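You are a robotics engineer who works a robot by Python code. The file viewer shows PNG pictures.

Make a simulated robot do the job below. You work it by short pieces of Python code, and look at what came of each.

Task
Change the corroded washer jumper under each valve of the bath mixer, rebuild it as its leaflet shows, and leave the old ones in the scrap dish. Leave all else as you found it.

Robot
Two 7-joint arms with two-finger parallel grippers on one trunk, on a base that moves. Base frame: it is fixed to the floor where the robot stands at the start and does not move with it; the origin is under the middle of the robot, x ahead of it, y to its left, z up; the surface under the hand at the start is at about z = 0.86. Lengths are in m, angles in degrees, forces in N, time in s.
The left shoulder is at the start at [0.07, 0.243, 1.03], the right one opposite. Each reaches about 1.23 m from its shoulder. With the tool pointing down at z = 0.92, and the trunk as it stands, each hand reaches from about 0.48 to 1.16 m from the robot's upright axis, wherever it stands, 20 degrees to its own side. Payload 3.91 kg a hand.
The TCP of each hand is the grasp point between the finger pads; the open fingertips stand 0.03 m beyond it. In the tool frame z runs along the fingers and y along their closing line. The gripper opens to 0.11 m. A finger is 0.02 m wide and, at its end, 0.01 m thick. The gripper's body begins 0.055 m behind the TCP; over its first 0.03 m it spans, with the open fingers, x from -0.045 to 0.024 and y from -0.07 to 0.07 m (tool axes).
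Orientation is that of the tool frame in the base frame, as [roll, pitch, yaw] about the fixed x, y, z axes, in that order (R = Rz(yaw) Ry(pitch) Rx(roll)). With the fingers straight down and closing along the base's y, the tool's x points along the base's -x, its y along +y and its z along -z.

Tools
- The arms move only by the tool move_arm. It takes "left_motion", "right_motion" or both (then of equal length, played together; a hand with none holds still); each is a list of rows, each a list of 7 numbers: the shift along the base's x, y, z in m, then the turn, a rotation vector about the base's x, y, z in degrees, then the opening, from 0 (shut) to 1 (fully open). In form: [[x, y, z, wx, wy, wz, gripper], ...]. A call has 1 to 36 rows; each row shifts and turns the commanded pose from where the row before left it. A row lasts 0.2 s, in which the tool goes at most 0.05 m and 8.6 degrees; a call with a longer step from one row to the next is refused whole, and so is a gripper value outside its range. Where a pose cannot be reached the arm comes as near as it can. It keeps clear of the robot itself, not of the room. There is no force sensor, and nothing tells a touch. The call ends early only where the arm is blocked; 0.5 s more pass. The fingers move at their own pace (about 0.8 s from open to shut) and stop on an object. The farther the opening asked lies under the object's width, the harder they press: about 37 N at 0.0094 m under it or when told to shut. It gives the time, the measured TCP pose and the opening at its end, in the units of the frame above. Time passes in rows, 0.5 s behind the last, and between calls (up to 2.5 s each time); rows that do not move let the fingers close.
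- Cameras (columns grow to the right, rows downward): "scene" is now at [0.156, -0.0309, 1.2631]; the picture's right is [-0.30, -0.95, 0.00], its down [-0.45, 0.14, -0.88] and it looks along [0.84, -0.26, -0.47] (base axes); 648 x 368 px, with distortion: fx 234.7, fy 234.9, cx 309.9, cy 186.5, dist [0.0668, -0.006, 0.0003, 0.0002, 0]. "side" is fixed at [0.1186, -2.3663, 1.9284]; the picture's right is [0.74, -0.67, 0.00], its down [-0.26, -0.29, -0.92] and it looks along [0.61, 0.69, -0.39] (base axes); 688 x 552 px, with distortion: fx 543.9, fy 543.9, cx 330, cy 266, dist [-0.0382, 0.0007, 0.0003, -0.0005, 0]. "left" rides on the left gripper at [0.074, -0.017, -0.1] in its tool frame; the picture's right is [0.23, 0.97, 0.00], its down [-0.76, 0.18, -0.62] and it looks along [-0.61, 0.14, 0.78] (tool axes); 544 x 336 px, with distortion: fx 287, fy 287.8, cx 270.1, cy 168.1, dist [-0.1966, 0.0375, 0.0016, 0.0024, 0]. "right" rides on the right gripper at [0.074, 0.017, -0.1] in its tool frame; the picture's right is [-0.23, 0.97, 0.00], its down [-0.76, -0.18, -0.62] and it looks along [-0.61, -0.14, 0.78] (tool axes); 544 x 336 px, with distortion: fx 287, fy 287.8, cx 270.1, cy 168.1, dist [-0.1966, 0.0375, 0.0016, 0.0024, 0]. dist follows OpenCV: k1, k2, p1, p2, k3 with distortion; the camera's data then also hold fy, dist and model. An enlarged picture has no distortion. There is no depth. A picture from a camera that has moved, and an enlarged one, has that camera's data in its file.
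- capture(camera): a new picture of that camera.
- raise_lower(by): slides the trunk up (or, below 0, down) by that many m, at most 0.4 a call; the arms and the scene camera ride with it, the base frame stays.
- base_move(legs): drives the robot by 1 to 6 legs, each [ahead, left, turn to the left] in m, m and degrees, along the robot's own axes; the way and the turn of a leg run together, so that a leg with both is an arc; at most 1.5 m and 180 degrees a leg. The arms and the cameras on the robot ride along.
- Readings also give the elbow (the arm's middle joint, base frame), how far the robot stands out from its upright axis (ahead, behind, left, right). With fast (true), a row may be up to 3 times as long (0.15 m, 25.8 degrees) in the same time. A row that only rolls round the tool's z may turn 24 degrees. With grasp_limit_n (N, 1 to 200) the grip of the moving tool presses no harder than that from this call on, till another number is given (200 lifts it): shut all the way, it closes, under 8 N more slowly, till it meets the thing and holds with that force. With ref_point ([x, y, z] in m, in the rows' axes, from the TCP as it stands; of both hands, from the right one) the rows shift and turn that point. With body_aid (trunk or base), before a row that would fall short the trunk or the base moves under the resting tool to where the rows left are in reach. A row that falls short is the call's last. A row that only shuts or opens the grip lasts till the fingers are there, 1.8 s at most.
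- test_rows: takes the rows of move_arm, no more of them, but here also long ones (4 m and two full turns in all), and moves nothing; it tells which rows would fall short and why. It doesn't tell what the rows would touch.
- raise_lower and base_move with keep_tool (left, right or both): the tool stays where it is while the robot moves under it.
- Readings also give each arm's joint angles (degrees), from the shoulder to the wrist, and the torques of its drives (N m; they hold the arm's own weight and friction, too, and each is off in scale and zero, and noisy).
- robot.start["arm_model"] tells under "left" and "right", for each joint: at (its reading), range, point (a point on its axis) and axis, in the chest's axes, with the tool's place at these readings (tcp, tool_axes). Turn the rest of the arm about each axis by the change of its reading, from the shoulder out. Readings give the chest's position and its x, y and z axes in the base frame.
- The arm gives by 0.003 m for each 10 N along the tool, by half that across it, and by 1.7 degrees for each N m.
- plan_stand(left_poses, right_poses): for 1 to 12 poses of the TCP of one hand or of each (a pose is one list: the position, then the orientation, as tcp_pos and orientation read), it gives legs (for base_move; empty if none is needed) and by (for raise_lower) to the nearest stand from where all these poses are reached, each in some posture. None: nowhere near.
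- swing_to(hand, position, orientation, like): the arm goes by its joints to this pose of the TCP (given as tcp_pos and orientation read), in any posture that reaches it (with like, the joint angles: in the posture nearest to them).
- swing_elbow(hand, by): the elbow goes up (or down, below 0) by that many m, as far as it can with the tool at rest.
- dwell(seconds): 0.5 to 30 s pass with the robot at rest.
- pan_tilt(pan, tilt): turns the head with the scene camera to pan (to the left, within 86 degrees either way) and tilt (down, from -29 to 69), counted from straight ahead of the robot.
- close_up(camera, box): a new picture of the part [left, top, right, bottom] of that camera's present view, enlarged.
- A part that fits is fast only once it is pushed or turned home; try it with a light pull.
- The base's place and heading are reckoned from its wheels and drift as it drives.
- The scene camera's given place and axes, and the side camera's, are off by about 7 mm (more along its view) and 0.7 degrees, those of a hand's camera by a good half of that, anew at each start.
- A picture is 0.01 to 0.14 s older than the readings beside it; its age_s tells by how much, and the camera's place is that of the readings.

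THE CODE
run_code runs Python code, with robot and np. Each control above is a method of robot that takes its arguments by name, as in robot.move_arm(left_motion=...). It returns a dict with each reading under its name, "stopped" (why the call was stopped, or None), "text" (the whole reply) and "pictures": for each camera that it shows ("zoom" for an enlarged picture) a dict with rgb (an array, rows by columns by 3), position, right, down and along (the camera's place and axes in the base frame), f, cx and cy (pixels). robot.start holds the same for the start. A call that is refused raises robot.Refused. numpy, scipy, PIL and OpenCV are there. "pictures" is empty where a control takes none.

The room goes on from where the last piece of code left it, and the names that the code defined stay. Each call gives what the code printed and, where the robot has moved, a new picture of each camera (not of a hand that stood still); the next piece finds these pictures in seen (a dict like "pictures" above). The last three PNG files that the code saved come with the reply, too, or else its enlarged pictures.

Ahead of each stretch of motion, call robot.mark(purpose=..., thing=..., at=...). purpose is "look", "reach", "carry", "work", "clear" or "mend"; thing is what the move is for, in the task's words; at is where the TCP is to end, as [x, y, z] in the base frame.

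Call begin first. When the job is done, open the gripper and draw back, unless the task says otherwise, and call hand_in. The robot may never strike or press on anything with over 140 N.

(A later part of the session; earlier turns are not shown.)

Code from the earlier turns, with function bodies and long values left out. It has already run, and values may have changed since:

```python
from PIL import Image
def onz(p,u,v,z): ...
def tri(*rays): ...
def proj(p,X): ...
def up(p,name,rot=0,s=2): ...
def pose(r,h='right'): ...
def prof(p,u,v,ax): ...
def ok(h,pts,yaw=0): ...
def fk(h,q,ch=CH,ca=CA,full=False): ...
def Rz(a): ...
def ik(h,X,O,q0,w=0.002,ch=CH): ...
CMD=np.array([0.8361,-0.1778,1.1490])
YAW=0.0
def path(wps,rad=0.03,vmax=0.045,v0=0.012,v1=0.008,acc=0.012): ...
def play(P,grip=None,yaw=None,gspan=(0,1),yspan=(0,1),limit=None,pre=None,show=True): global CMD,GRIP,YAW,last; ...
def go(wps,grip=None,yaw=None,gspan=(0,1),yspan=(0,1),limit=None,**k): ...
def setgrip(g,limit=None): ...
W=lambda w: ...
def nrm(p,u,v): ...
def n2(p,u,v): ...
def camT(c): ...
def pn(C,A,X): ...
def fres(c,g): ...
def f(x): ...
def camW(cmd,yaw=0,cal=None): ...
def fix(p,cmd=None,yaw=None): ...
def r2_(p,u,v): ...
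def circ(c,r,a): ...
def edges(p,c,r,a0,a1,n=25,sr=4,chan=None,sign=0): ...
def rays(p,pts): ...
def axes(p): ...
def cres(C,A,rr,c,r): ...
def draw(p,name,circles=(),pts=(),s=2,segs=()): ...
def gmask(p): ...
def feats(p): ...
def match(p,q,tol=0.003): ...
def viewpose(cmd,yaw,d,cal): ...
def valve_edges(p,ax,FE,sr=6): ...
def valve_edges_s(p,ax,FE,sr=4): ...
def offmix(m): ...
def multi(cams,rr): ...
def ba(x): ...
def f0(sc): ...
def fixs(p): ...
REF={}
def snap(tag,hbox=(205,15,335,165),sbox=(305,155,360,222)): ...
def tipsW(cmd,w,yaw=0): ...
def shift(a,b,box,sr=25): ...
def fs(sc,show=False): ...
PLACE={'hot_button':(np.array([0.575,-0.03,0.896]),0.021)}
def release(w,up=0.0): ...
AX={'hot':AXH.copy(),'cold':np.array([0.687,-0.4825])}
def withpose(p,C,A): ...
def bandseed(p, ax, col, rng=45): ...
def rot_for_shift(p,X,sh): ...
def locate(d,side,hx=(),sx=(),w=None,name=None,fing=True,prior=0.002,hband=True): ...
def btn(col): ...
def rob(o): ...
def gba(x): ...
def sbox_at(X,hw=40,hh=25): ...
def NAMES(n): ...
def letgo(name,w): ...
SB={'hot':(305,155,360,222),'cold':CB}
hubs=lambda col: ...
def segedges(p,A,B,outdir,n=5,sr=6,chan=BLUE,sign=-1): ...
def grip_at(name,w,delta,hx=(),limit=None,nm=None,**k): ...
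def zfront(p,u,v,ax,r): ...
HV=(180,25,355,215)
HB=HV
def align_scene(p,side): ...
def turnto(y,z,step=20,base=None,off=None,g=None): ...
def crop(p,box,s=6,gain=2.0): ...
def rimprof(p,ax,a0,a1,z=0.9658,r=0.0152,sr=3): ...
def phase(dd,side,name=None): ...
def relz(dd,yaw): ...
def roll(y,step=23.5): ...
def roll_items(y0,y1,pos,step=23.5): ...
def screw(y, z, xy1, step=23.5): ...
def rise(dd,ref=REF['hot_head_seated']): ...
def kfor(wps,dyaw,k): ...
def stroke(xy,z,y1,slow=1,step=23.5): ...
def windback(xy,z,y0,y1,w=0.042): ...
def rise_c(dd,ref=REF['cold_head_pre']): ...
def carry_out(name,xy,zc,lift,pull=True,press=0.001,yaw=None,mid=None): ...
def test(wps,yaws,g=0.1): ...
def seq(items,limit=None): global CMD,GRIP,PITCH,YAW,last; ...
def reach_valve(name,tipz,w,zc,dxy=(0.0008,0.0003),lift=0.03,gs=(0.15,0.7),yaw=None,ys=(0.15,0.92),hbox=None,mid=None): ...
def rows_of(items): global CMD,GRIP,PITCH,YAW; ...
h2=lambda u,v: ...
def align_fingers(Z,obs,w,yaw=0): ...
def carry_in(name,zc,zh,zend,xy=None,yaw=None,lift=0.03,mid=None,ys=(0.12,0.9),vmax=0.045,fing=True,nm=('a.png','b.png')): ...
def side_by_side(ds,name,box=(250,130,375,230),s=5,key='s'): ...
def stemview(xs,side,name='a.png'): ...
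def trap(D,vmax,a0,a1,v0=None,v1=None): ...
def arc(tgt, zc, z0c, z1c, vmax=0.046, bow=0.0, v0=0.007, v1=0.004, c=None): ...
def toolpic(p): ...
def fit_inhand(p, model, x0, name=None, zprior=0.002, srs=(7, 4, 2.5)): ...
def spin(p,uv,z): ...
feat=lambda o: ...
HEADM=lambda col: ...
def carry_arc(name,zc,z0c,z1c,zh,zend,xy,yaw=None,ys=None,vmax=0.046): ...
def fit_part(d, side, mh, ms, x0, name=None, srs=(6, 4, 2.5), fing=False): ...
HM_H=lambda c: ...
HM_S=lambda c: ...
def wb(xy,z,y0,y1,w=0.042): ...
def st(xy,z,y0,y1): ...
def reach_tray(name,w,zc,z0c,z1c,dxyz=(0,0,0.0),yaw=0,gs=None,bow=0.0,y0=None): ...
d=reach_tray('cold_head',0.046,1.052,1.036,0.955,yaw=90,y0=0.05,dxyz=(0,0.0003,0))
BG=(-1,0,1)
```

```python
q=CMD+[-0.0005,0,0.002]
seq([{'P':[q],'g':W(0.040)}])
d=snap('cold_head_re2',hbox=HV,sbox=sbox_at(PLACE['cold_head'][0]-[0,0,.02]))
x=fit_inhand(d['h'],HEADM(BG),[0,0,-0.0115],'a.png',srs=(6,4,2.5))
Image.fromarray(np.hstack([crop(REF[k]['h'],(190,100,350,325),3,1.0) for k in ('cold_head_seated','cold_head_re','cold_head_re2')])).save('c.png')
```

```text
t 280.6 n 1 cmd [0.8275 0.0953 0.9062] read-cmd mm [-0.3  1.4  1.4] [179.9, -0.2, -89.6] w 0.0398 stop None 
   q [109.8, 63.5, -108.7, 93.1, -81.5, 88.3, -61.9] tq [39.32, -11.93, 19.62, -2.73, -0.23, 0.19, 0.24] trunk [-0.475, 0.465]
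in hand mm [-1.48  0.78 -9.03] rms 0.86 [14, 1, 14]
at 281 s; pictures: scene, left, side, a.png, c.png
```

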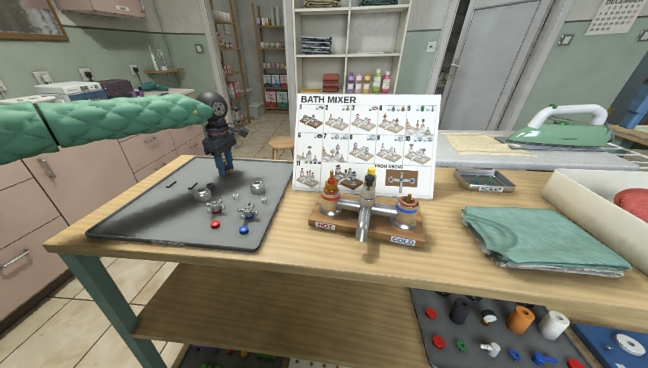

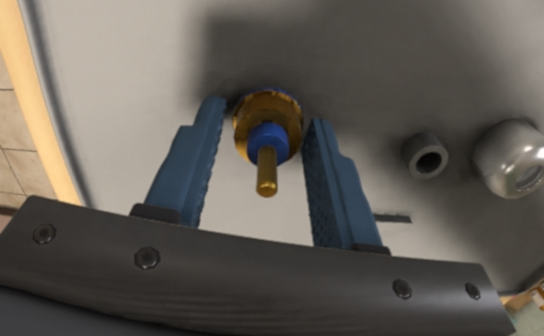

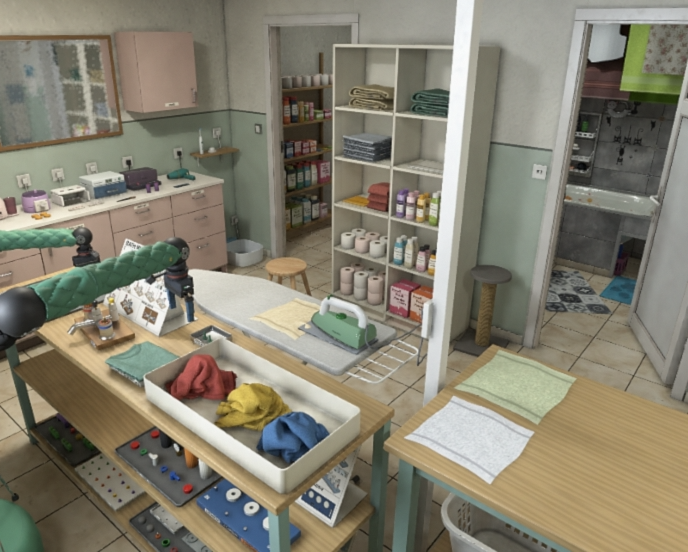

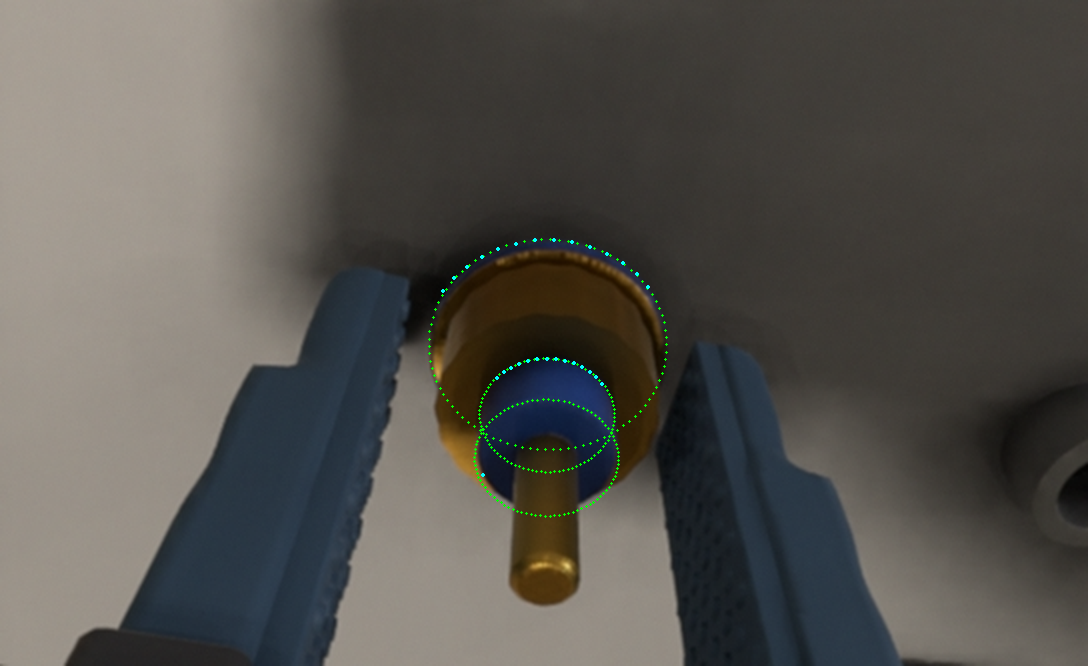

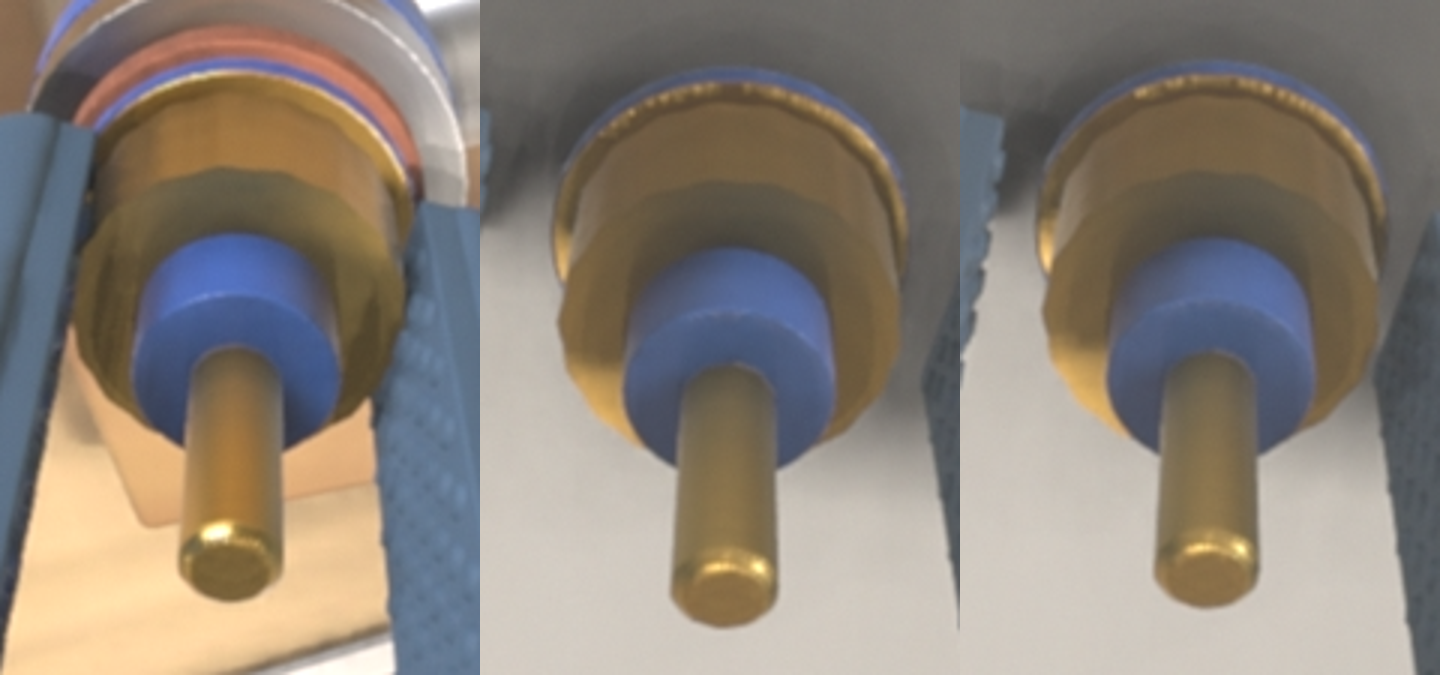

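```python
seq([{'g':0}])
d=snap('cold_head_grip',hbox=HV,sbox=sbox_at(PLACE['cold_head'][0]-[0,0,.02]))
Image.fromarray(np.hstack([crop(REF[k]['h'],(190,100,350,325),3,1.0) for k in ('cold_head_seated','cold_head_re2','cold_head_grip')])).save('c.png')
x=fit_inhand(d['h'],HEADM(BG),[0,0,-0.0115],srs=(4,2.5))
assert abs(last['left_grip_width']-0.030)<0.0008 and abs(x[0])<0.002
def carry_arc(name,zc,z0c,z1c,zh,zend,xy,yaw=None,ys=None,vmax=0.046,bow=0.0):
    side=name.split('_')[0]; yaw=YAW if yaw is None else yaw
    robot.mark(purpose='carry',thing=NAMES(name),at=[*xy,zend])
    while True:
        P,sp=arc([*xy,zh],zc,z0c,z1c,vmax=vmax,v0=0.006,bow=bow); y_=ys or (max(sp[0]-0.05,0.08),0.97)
        if len(P)*(y_[1]-y_[0])*8.4>=abs(yaw-YAW): break
        vmax*=0.95
    print(P[-9:].round(3).tolist())
    seq([{'P':P,'yaw':yaw,'ys':y_}])
    return snap(name+'_hover',hbox=HV,sbox=SB[side])
P,sp=arc([0.6880,-0.4820,1.0105],1.07,0.95,1.04,v0=0.006,bow=0.02); print(len(P),sp,P.round(3))
```

```text
t 281.2 n 1 cmd [0.8275 0.0953 0.9062] read-cmd mm [-0.1  1.7  1.8] [179.8, -0.2, -89.6] w 0.0301 stop None 
   q [109.8, 63.5, -108.6, 93.0, -81.4, 88.3, -61.9] tq [39.41, -14.12, 19.87, -1.4, -0.27, 0.35, 0.0] trunk [-0.475, 0.465]
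in hand mm [-1.89 -0.43 -9.25] rms 0.78 [14, 0, 14]
24 (0.125, 0.875) [[ 0.828  0.095  0.912]
 [ 0.828  0.095  0.927]
 [ 0.828  0.095  0.951]
 [ 0.824  0.086  0.983]
 [ 0.817  0.066  1.014]
 [ 0.807  0.037  1.042]
 [ 0.794 -0.001  1.061]
 [ 0.779 -0.046  1.07 ]
 [ 0.766 -0.09   1.07 ]
 [ 0.753 -0.135  1.07 ]
 [ 0.741 -0.179  1.07 ]
 [ 0.731 -0.224  1.07 ]
 [ 0.721 -0.268  1.07 ]
 [ 0.713 -0.313  1.07 ]
 [ 0.706 -0.357  1.07 ]
 [ 0.7   -0.395  1.07 ]
 [ 0.696 -0.426  1.07 ]
 [ 0.692 -0.45   1.07 ]
 [ 0.69  -0.467  1.07 ]
 [ 0.689 -0.478  1.062]
 [ 0.688 -0.482  1.044]
 [ 0.688 -0.482  1.026]
 [ 0.688 -0.482  1.014]
 [ 0.688 -0.482  1.01 ]]
at 281 s; pictures: scene, left, side, c.png
```

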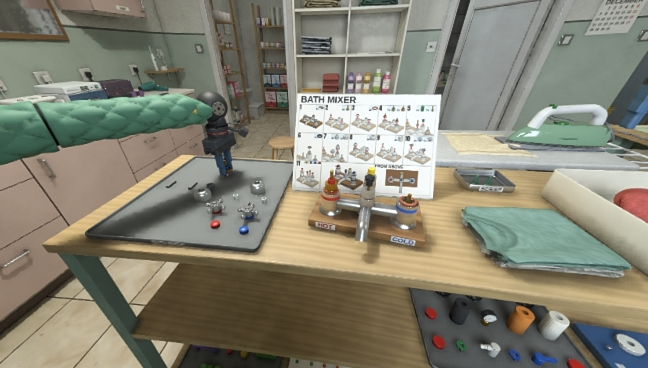

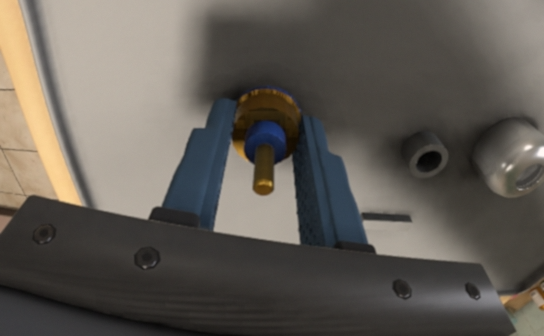

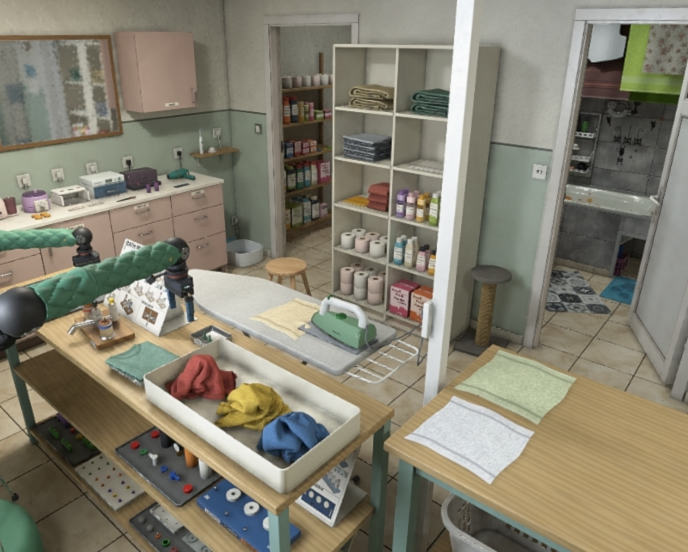

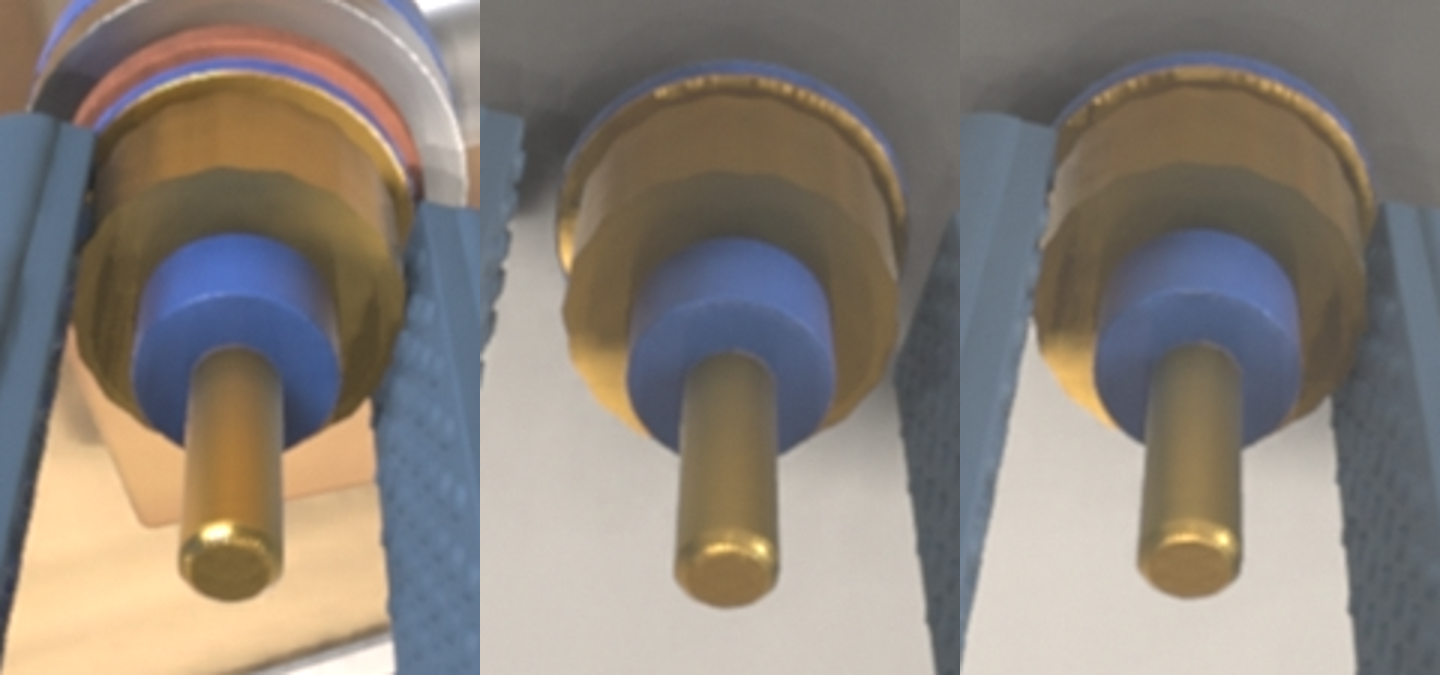

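```python
d=carry_arc('cold_head',1.07,0.95,1.022,1.0105,0.988,(0.6882,-0.4825),yaw=250,bow=0.02)
up(d['h'],'a.png'); up(d['s'],'b.png')
```

```text
[[0.706, -0.358, 1.07], [0.7, -0.395, 1.07], [0.696, -0.426, 1.07], [0.692, -0.451, 1.07], [0.69, -0.468, 1.062], [0.689, -0.479, 1.044], [0.688, -0.482, 1.026], [0.688, -0.482, 1.014], [0.688, -0.482, 1.01]]
t 286.9 n 23 cmd [ 0.6882 -0.4825  1.0105] read-cmd mm [-0.1  1.2  3.2] [-180.0, 0.0, 70.5] w 0.03 stop None 
   q [129.0, 19.3, -115.1, 107.4, -56.9, 71.5, 144.7] tq [43.79, 0.74, 16.42, -8.18, -0.31, 0.18, 0.18] trunk [-0.475, 0.465]
at 287 s; pictures: scene, left, side, a.png, b.png
```

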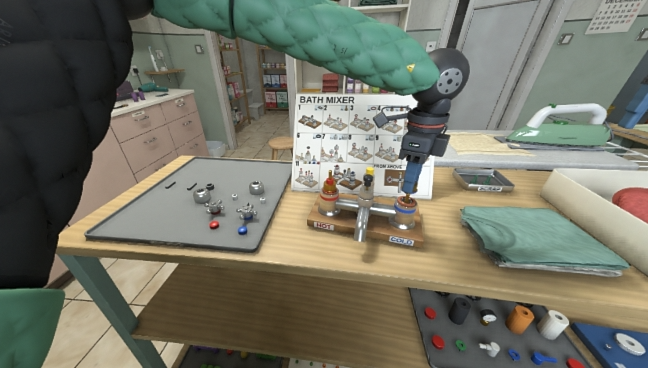

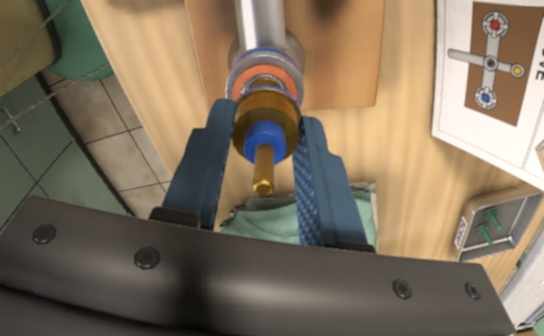

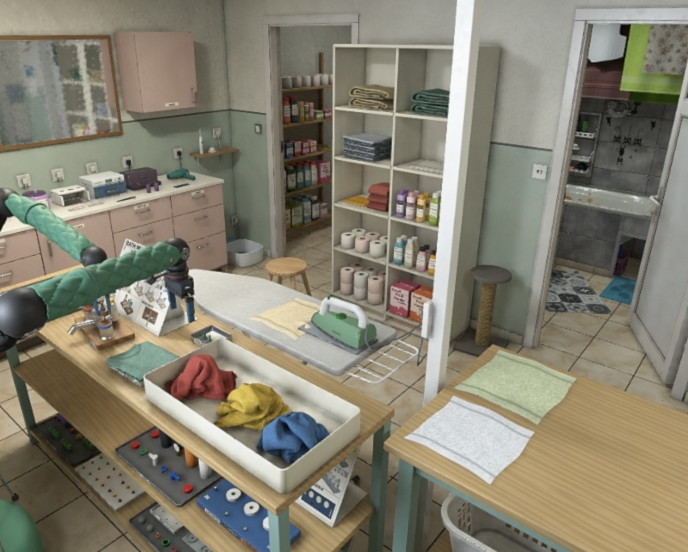

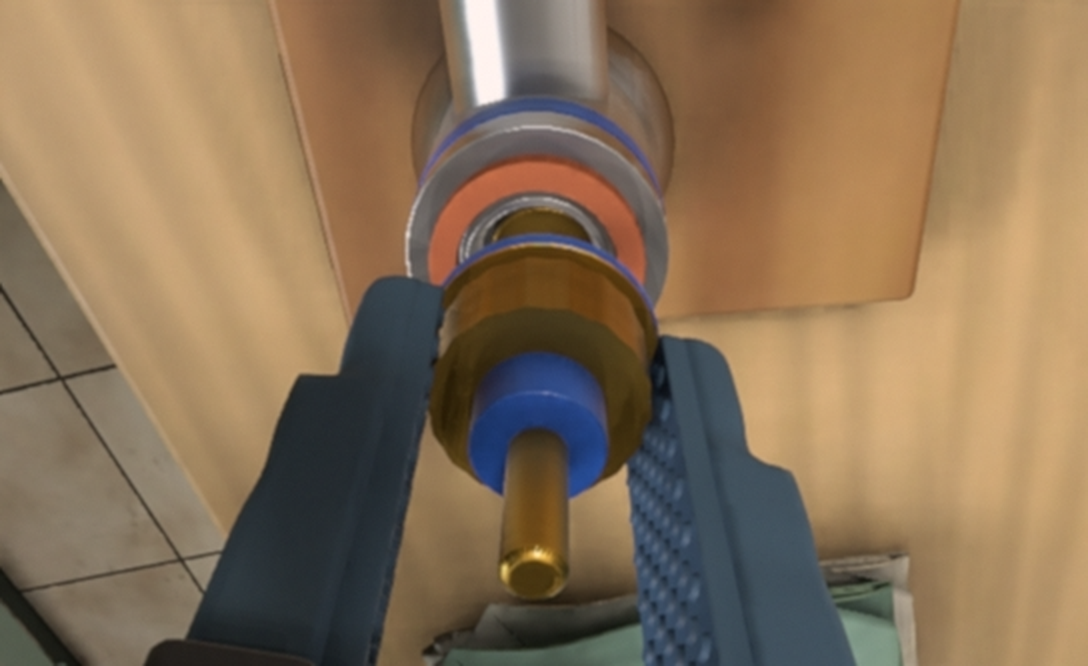

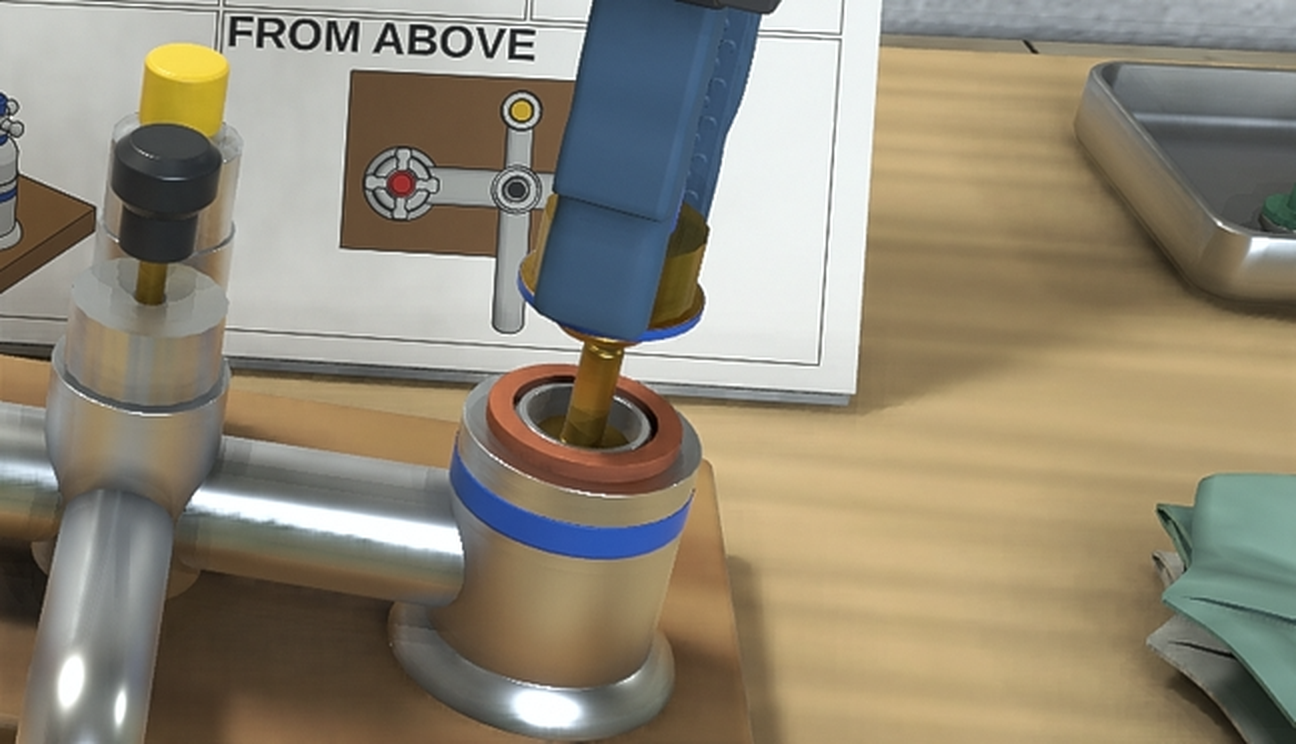

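```python
MS250=[(0.0175,0.0066,22,80,BG,-1),(0.0175,0.0066,-85,-58,BG,-1)]
x=fit_part(d,'cold',HM_H(BG),MS250,[0.6902,-0.4823,0.970],('a.png','b.png'),srs=(6,4,2.5))
```

```text
tip-axis mm [ 0.86 -0.66] tip z 0.9798 dev mm [ 2.81 -0.42 -0.72] rot [ 0.03 -0.01 -0.  ] rms 0.42 nf [0, 0]
part-axis mm [1.09 0.89] bottom z 0.9693 rms 1.07 [[14, 14, 14, 14], [14, 14]]
at 287 s; pictures: a.png, b.png
```

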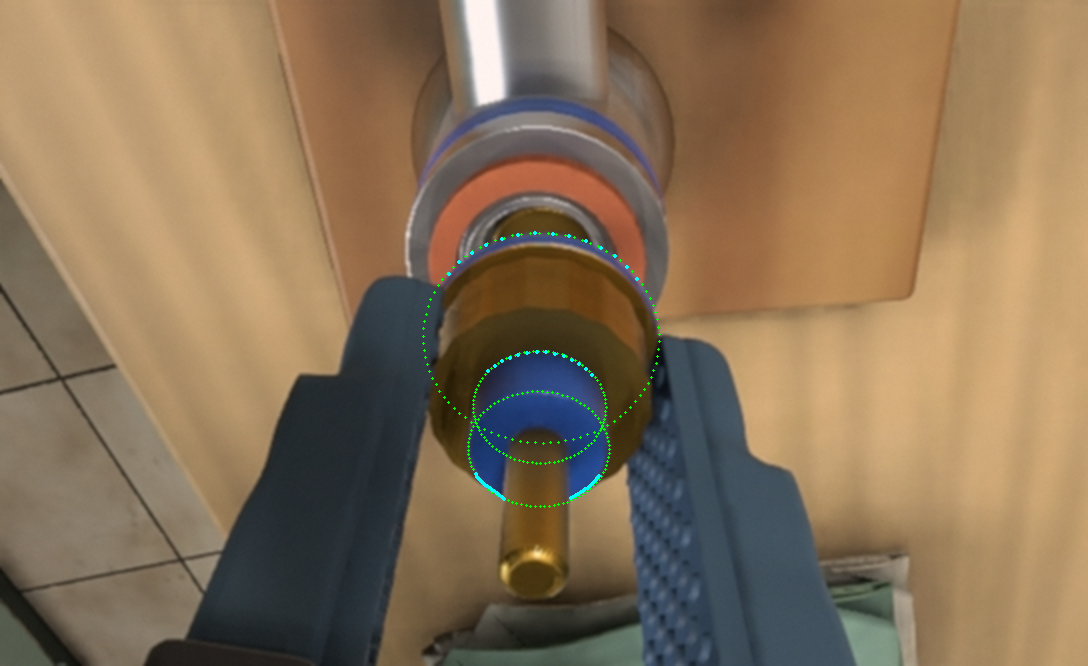

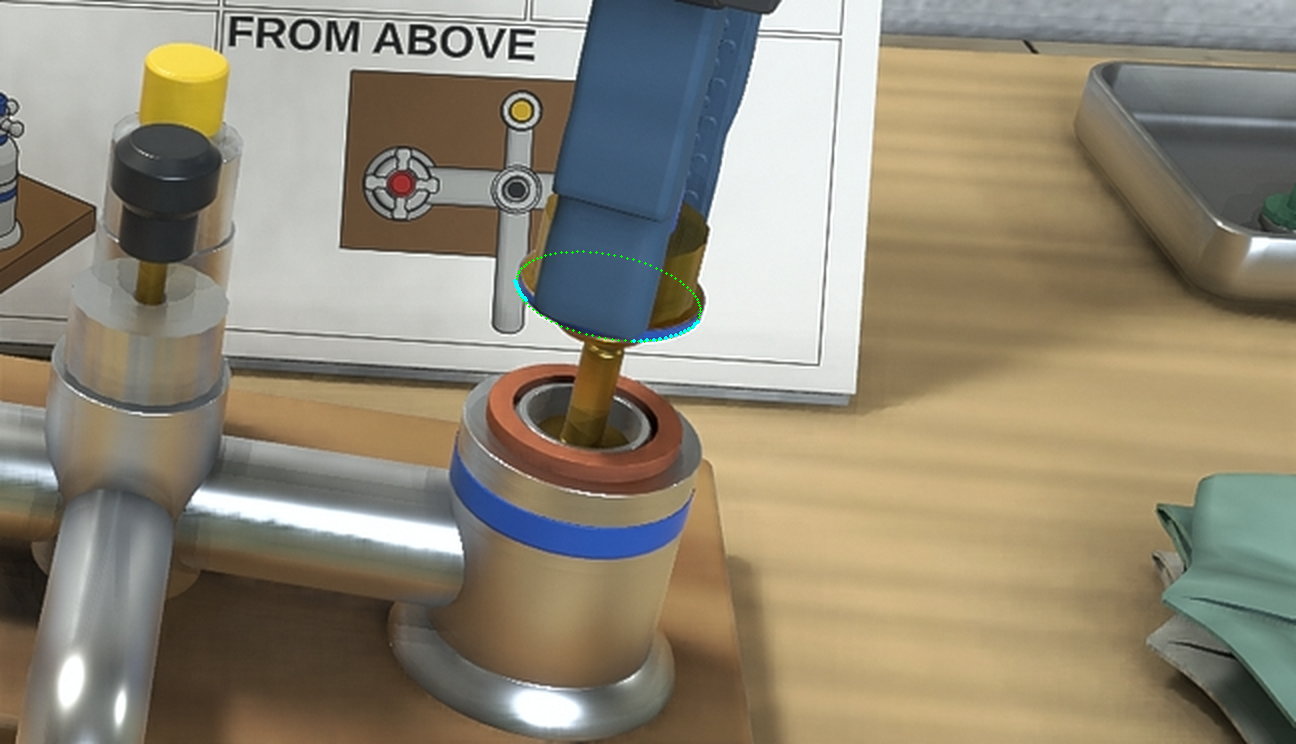

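```python
xy=CMD[:2]+[-0.0010,-0.0010]
seq([{'P':[np.r_[xy,z] for z in (1.0085,1.005,1.001)]}])
d=snap('cold_head_h2',hbox=HV,sbox=SB['cold']); x=fit_part(d,'cold',HM_H(BG),MS250,[0.6902,-0.4823,0.9598],('a.png','b.png'),srs=(4,2.5))
```

```text
t 287.7 n 3 cmd [ 0.6872 -0.4835  1.001 ] read-cmd mm [ 0.   0.4 -0.4] [-180.0, 0.0, 70.5] w 0.03 stop None 
   q [128.5, 19.0, -115.4, 107.7, -57.5, 70.8, 145.1] tq [42.77, -1.45, 16.72, -9.47, -0.43, 0.09, -0.04] trunk [-0.475, 0.465]
tip-axis mm [ 0.03 -2.37] tip z 0.9703 dev mm [ 2.97 -1.14 -0.71] rot [ 0.08 -0.01 -0.  ] rms 0.47 nf [0, 0]
part-axis mm [ 0.31 -0.78] bottom z 0.9600 rms 1.15 [[14, 14, 14, 14], [14, 14]]
at 288 s; pictures: scene, left, side, a.png, b.png
```

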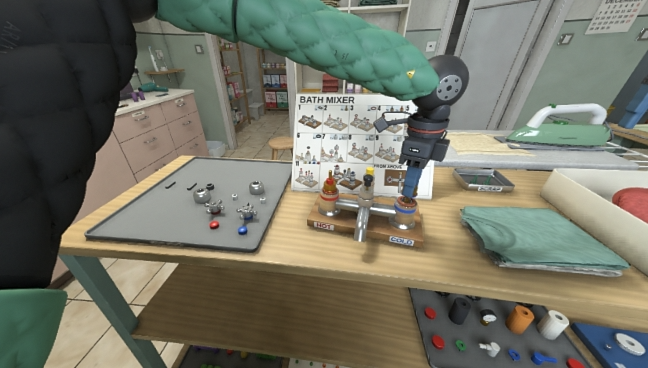

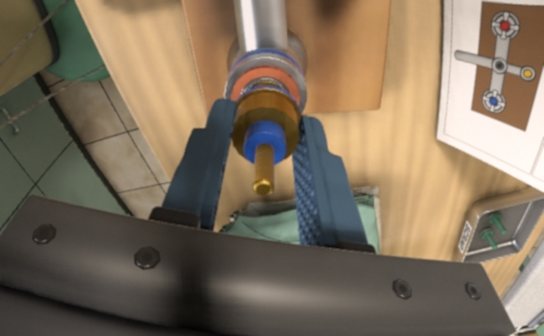

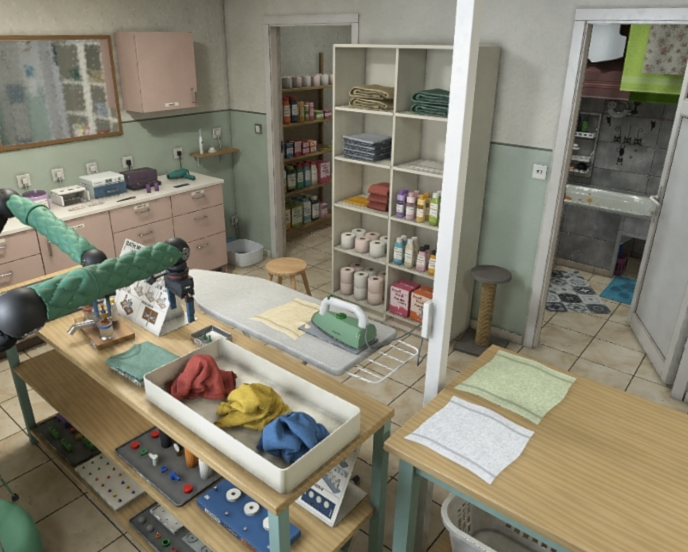

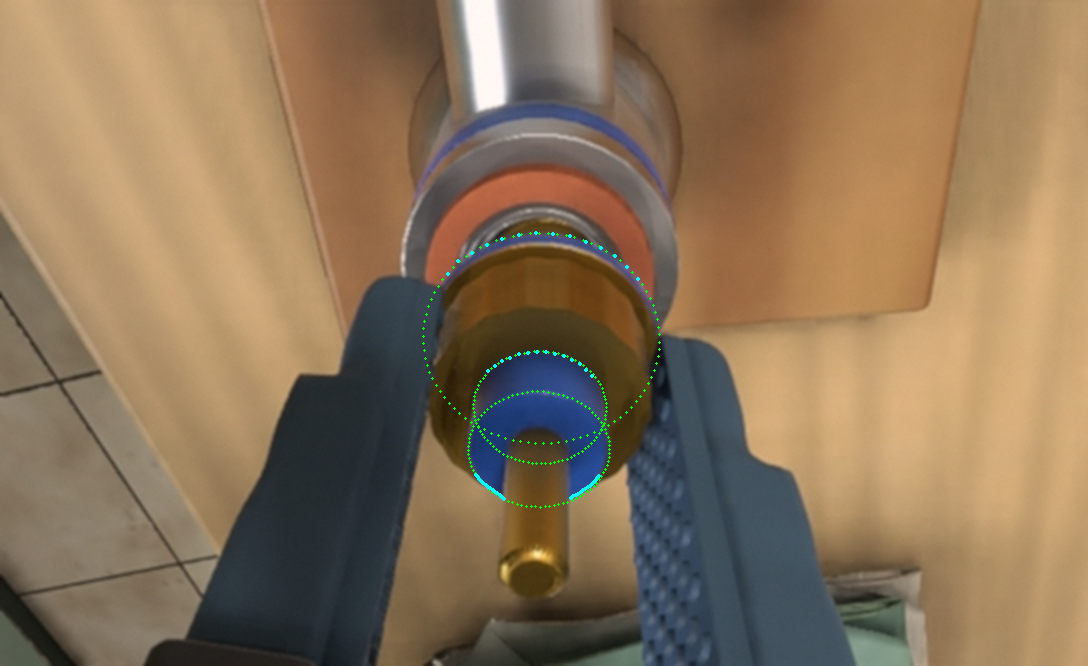

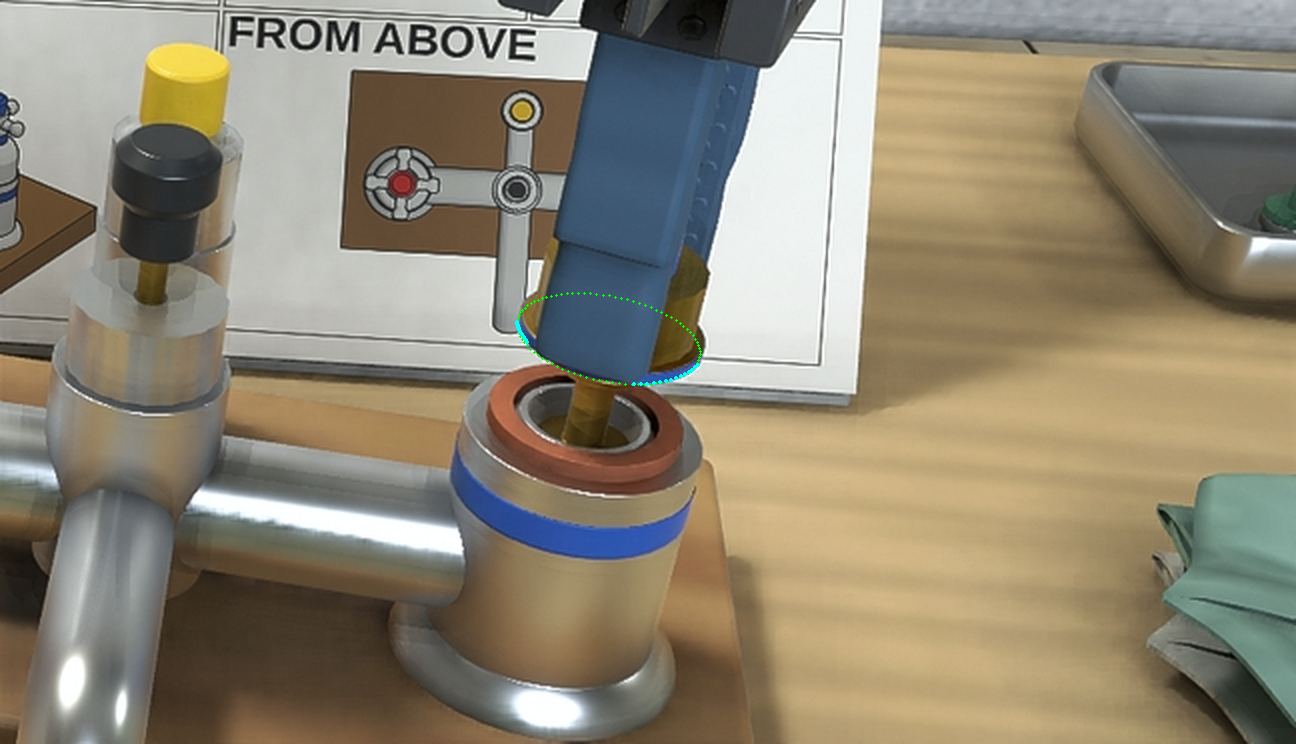

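```python
xy=np.array([0.6871,-0.4828])
seq([{'P':[np.r_[xy,z] for z in (0.997,0.992,0.9888,0.9868)]}])
d=snap('cold_head_on',hbox=HV,sbox=SB['cold']); x=fit_part(d,'cold',HM_H(BG),MS250,[0.6902,-0.4823,0.948],('a.png','b.png'),srs=(3,2.5))
```

```text
t 288.7 n 4 cmd [ 0.6871 -0.4828  0.9868] read-cmd mm [0.1 0.9 2.3] [-179.9, -0.1, 70.5] w 0.03 stop None 
   q [127.9, 18.9, -116.0, 108.2, -58.2, 70.0, 145.6] tq [40.05, -2.27, 14.87, -7.4, -0.12, -0.25, -0.01] trunk [-0.475, 0.465]
tip-axis mm [-0.35 -1.35] tip z 0.9584 dev mm [ 2.69 -0.82  1.6 ] rot [ 0.09 -0.   -0.  ] rms 0.49 nf [0, 0]
part-axis mm [-0.15  0.1 ] bottom z 0.9475 rms 0.88 [[14, 14, 14, 14], [14, 14]]
at 289 s; pictures: scene, left, side, a.png, b.png
```

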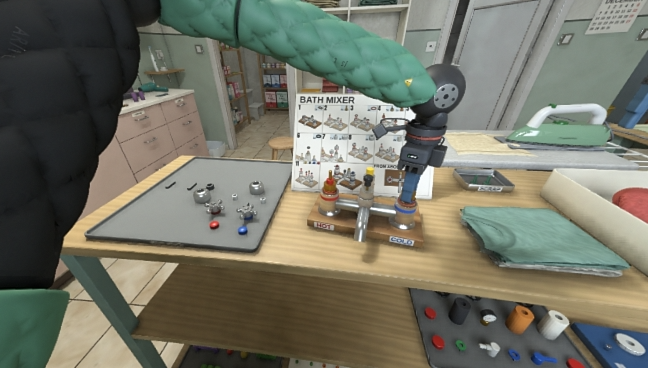

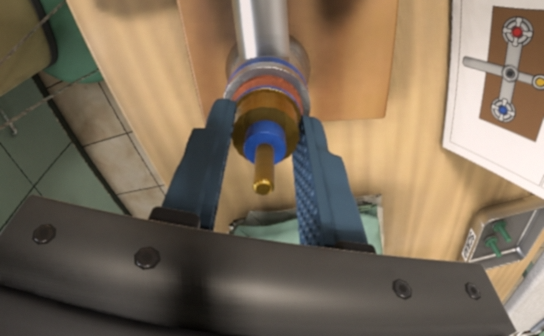

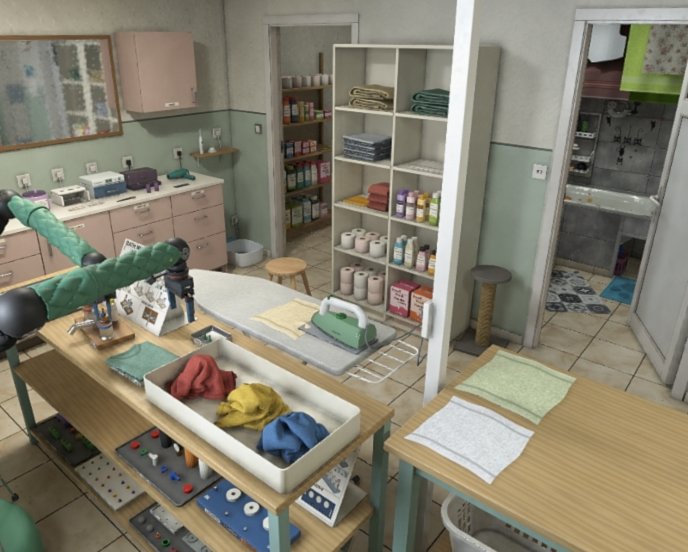

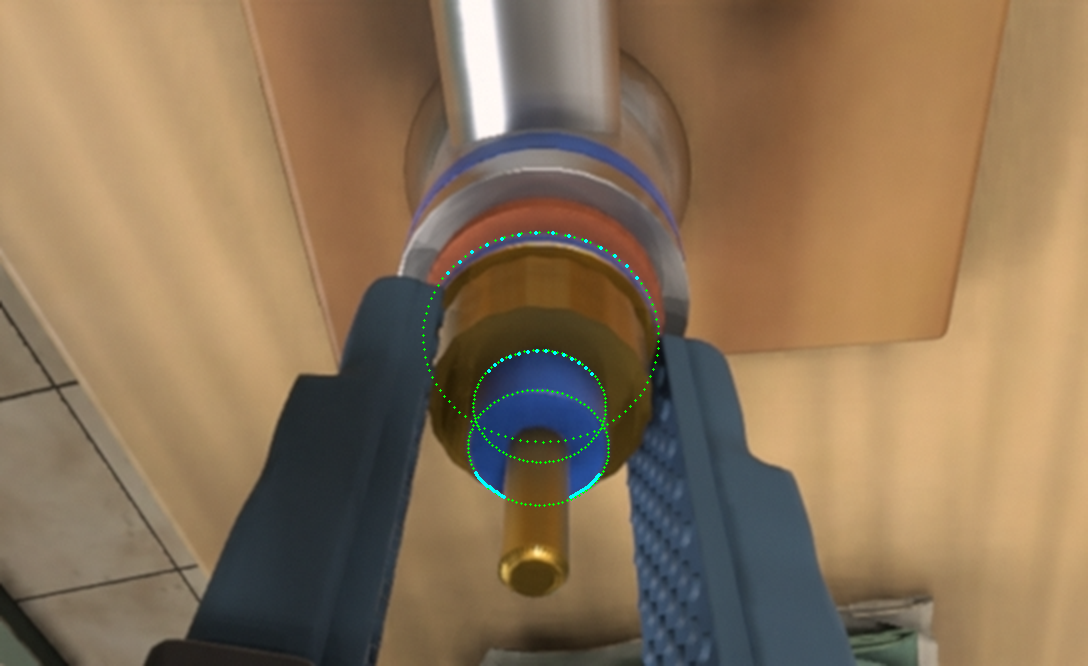

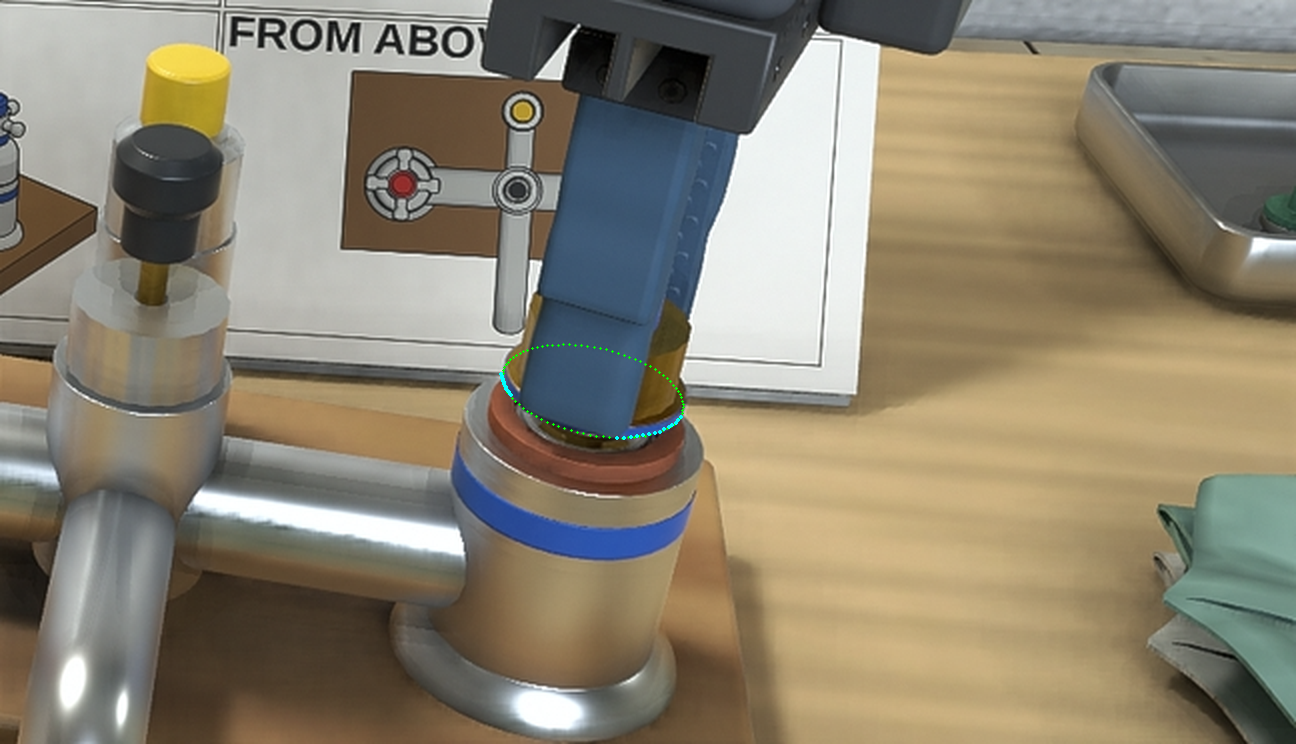

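```python
XYC=np.array([0.6875,-0.4820])
robot.mark(purpose='work',thing=NAMES('cold_head'),at=[*XYC,0.9825])
seq(st(XYC,0.9862,250,-30))
d=snap('cold_head_c1',hbox=HV,sbox=SB['cold']); rise_c(d); locate(d,'cold',name=('a.png','b.png'))
```

```text
t 291.8 n 13 cmd [ 0.6875 -0.482   0.9862] read-cmd mm [-0.2  0.9  2.8] [179.9, 0.3, 150.7] w 0.03 stop None 
   q [102.7, 23.9, -86.9, 108.5, -77.3, 93.7, -124.2] tq [39.23, -0.82, 17.78, -0.97, 0.33, 1.28, 0.17] trunk [-0.475, 0.465]
rise mm spindle 0.55 gland 4.06 dx -0.16 0.57637197 0.8573225
tip-axis mm [ 1.29 -0.34] tip z 0.9577 dev mm [ 3.99 -0.65  1.45] rot [-0.03 -0.12 -0.01] rms 0.47 nf [5, 0]
at 292 s; pictures: scene, left, side, a.png, b.png
```

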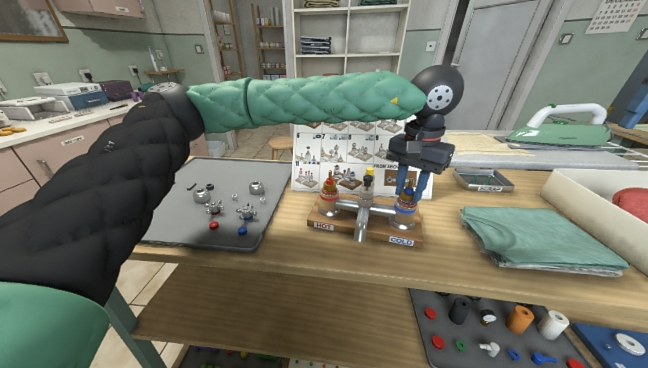

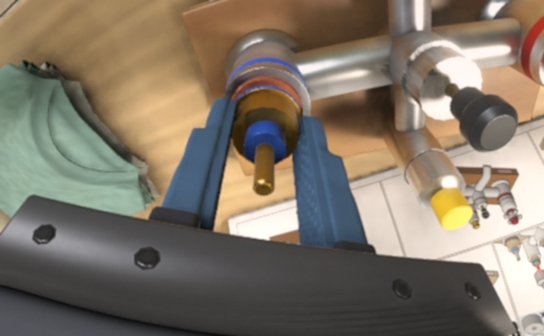

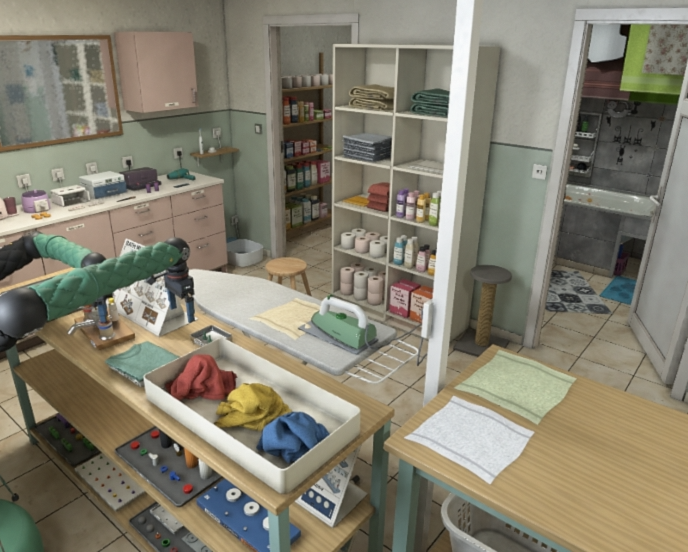

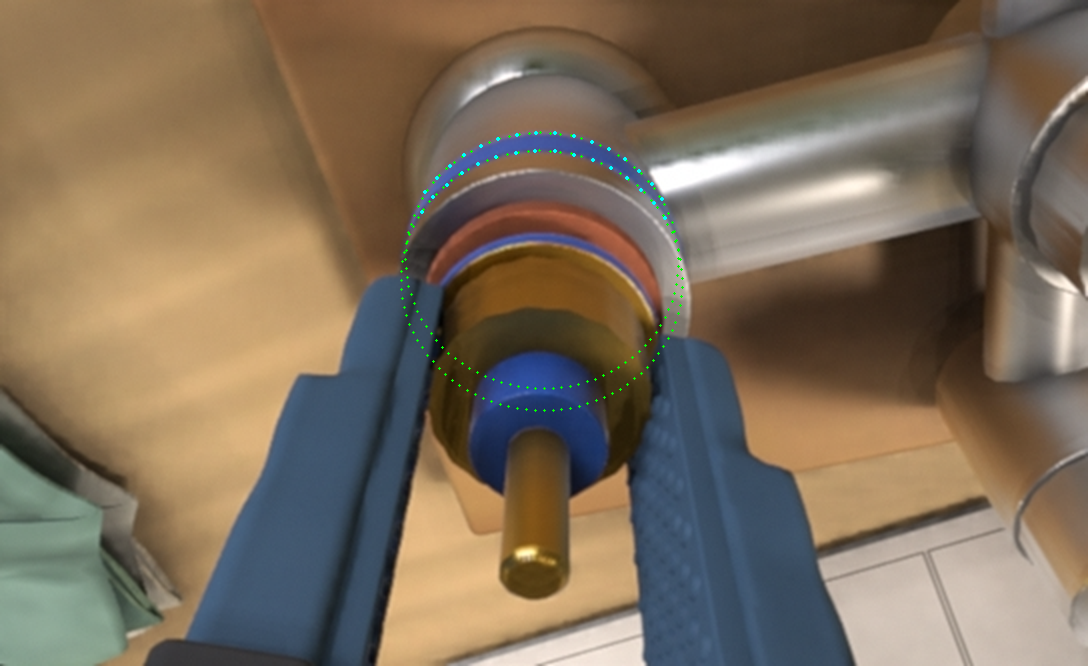

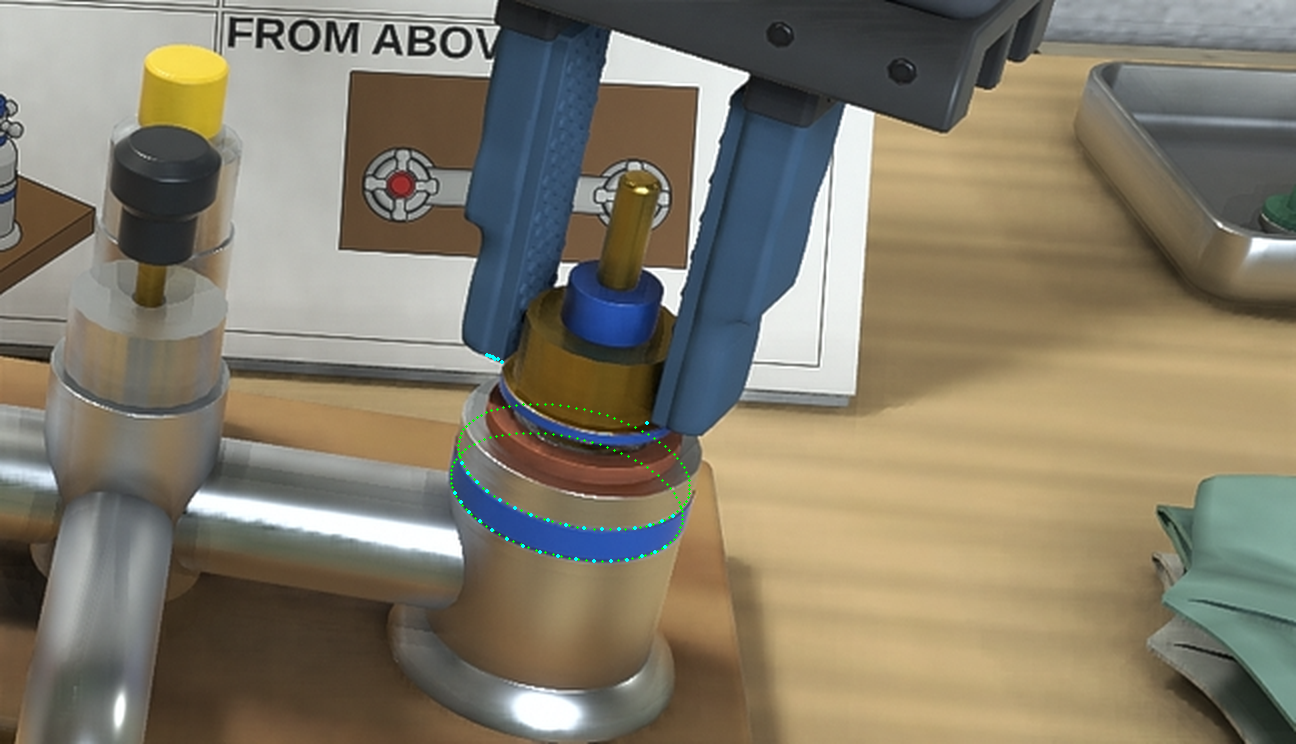

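```python
seq(wb(XYC,0.9878,-30,255)+st(XYC,0.9856,255,-30))
d=snap('cold_head_c2',hbox=HV,sbox=SB['cold']); rise_c(d); locate(d,'cold')
v=shift(REF['cold_head_pre']['s'],d['s'],(195,255,340,365)); b=shift(REF['cold_head_pre']['s'],d['s'],(281,140,329,182),35); r=(v[0][1]-b[0][1])/2.12
assert 2.2<r<3.0 and abs(last['left_grip_width']-0.030)<0.0008
seq(wb(XYC,0.9864,-30,255)+st(XYC,0.9843,255,-30))
d=snap('cold_head_c3',hbox=HV,sbox=SB['cold']); rise_c(d); locate(d,'cold',name=('a.png','b.png'))
```

```text
t 299.4 n 29 cmd [ 0.6875 -0.482   0.9856] read-cmd mm [-1.1  0.7  2.3] [-179.9, 0.0, 150.4] w 0.0301 stop None 
   q [102.1, 23.9, -86.8, 108.5, -77.4, 93.9, -124.5] tq [43.46, -3.51, 16.5, -3.43, -0.22, -0.09, 0.14] trunk [-0.475, 0.465]
rise mm spindle 0.19 gland 2.58 dx -0.55 0.5456892 0.943102
tip-axis mm [0.3  0.17] tip z 0.9556 dev mm [ 2.99 -0.14 -0.03] rot [ 0.03 -0.06 -0.04] rms 0.53 nf [5, 2]
t 306.9 n 29 cmd [ 0.6875 -0.482   0.9843] read-cmd mm [-1.1  0.4  1.7] [180.0, 0.1, 150.4] w 0.03 stop None 
   q [102.2, 23.8, -86.8, 108.4, -77.5, 93.9, -124.5] tq [43.84, -3.0, 16.73, -2.18, -0.2, 0.28, -0.05] trunk [-0.475, 0.465]
rise mm spindle 0.19 gland 1.45 dx -0.53 0.63874894 0.9581796
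tip-axis mm [ 0.94 -0.12] tip z 0.9545 dev mm [ 3.63 -0.43  0.24] rot [ 0.02 -0.08 -0.03] rms 0.49 nf [5, 1]
at 307 s; pictures: scene, left, side, a.png, b.png
```

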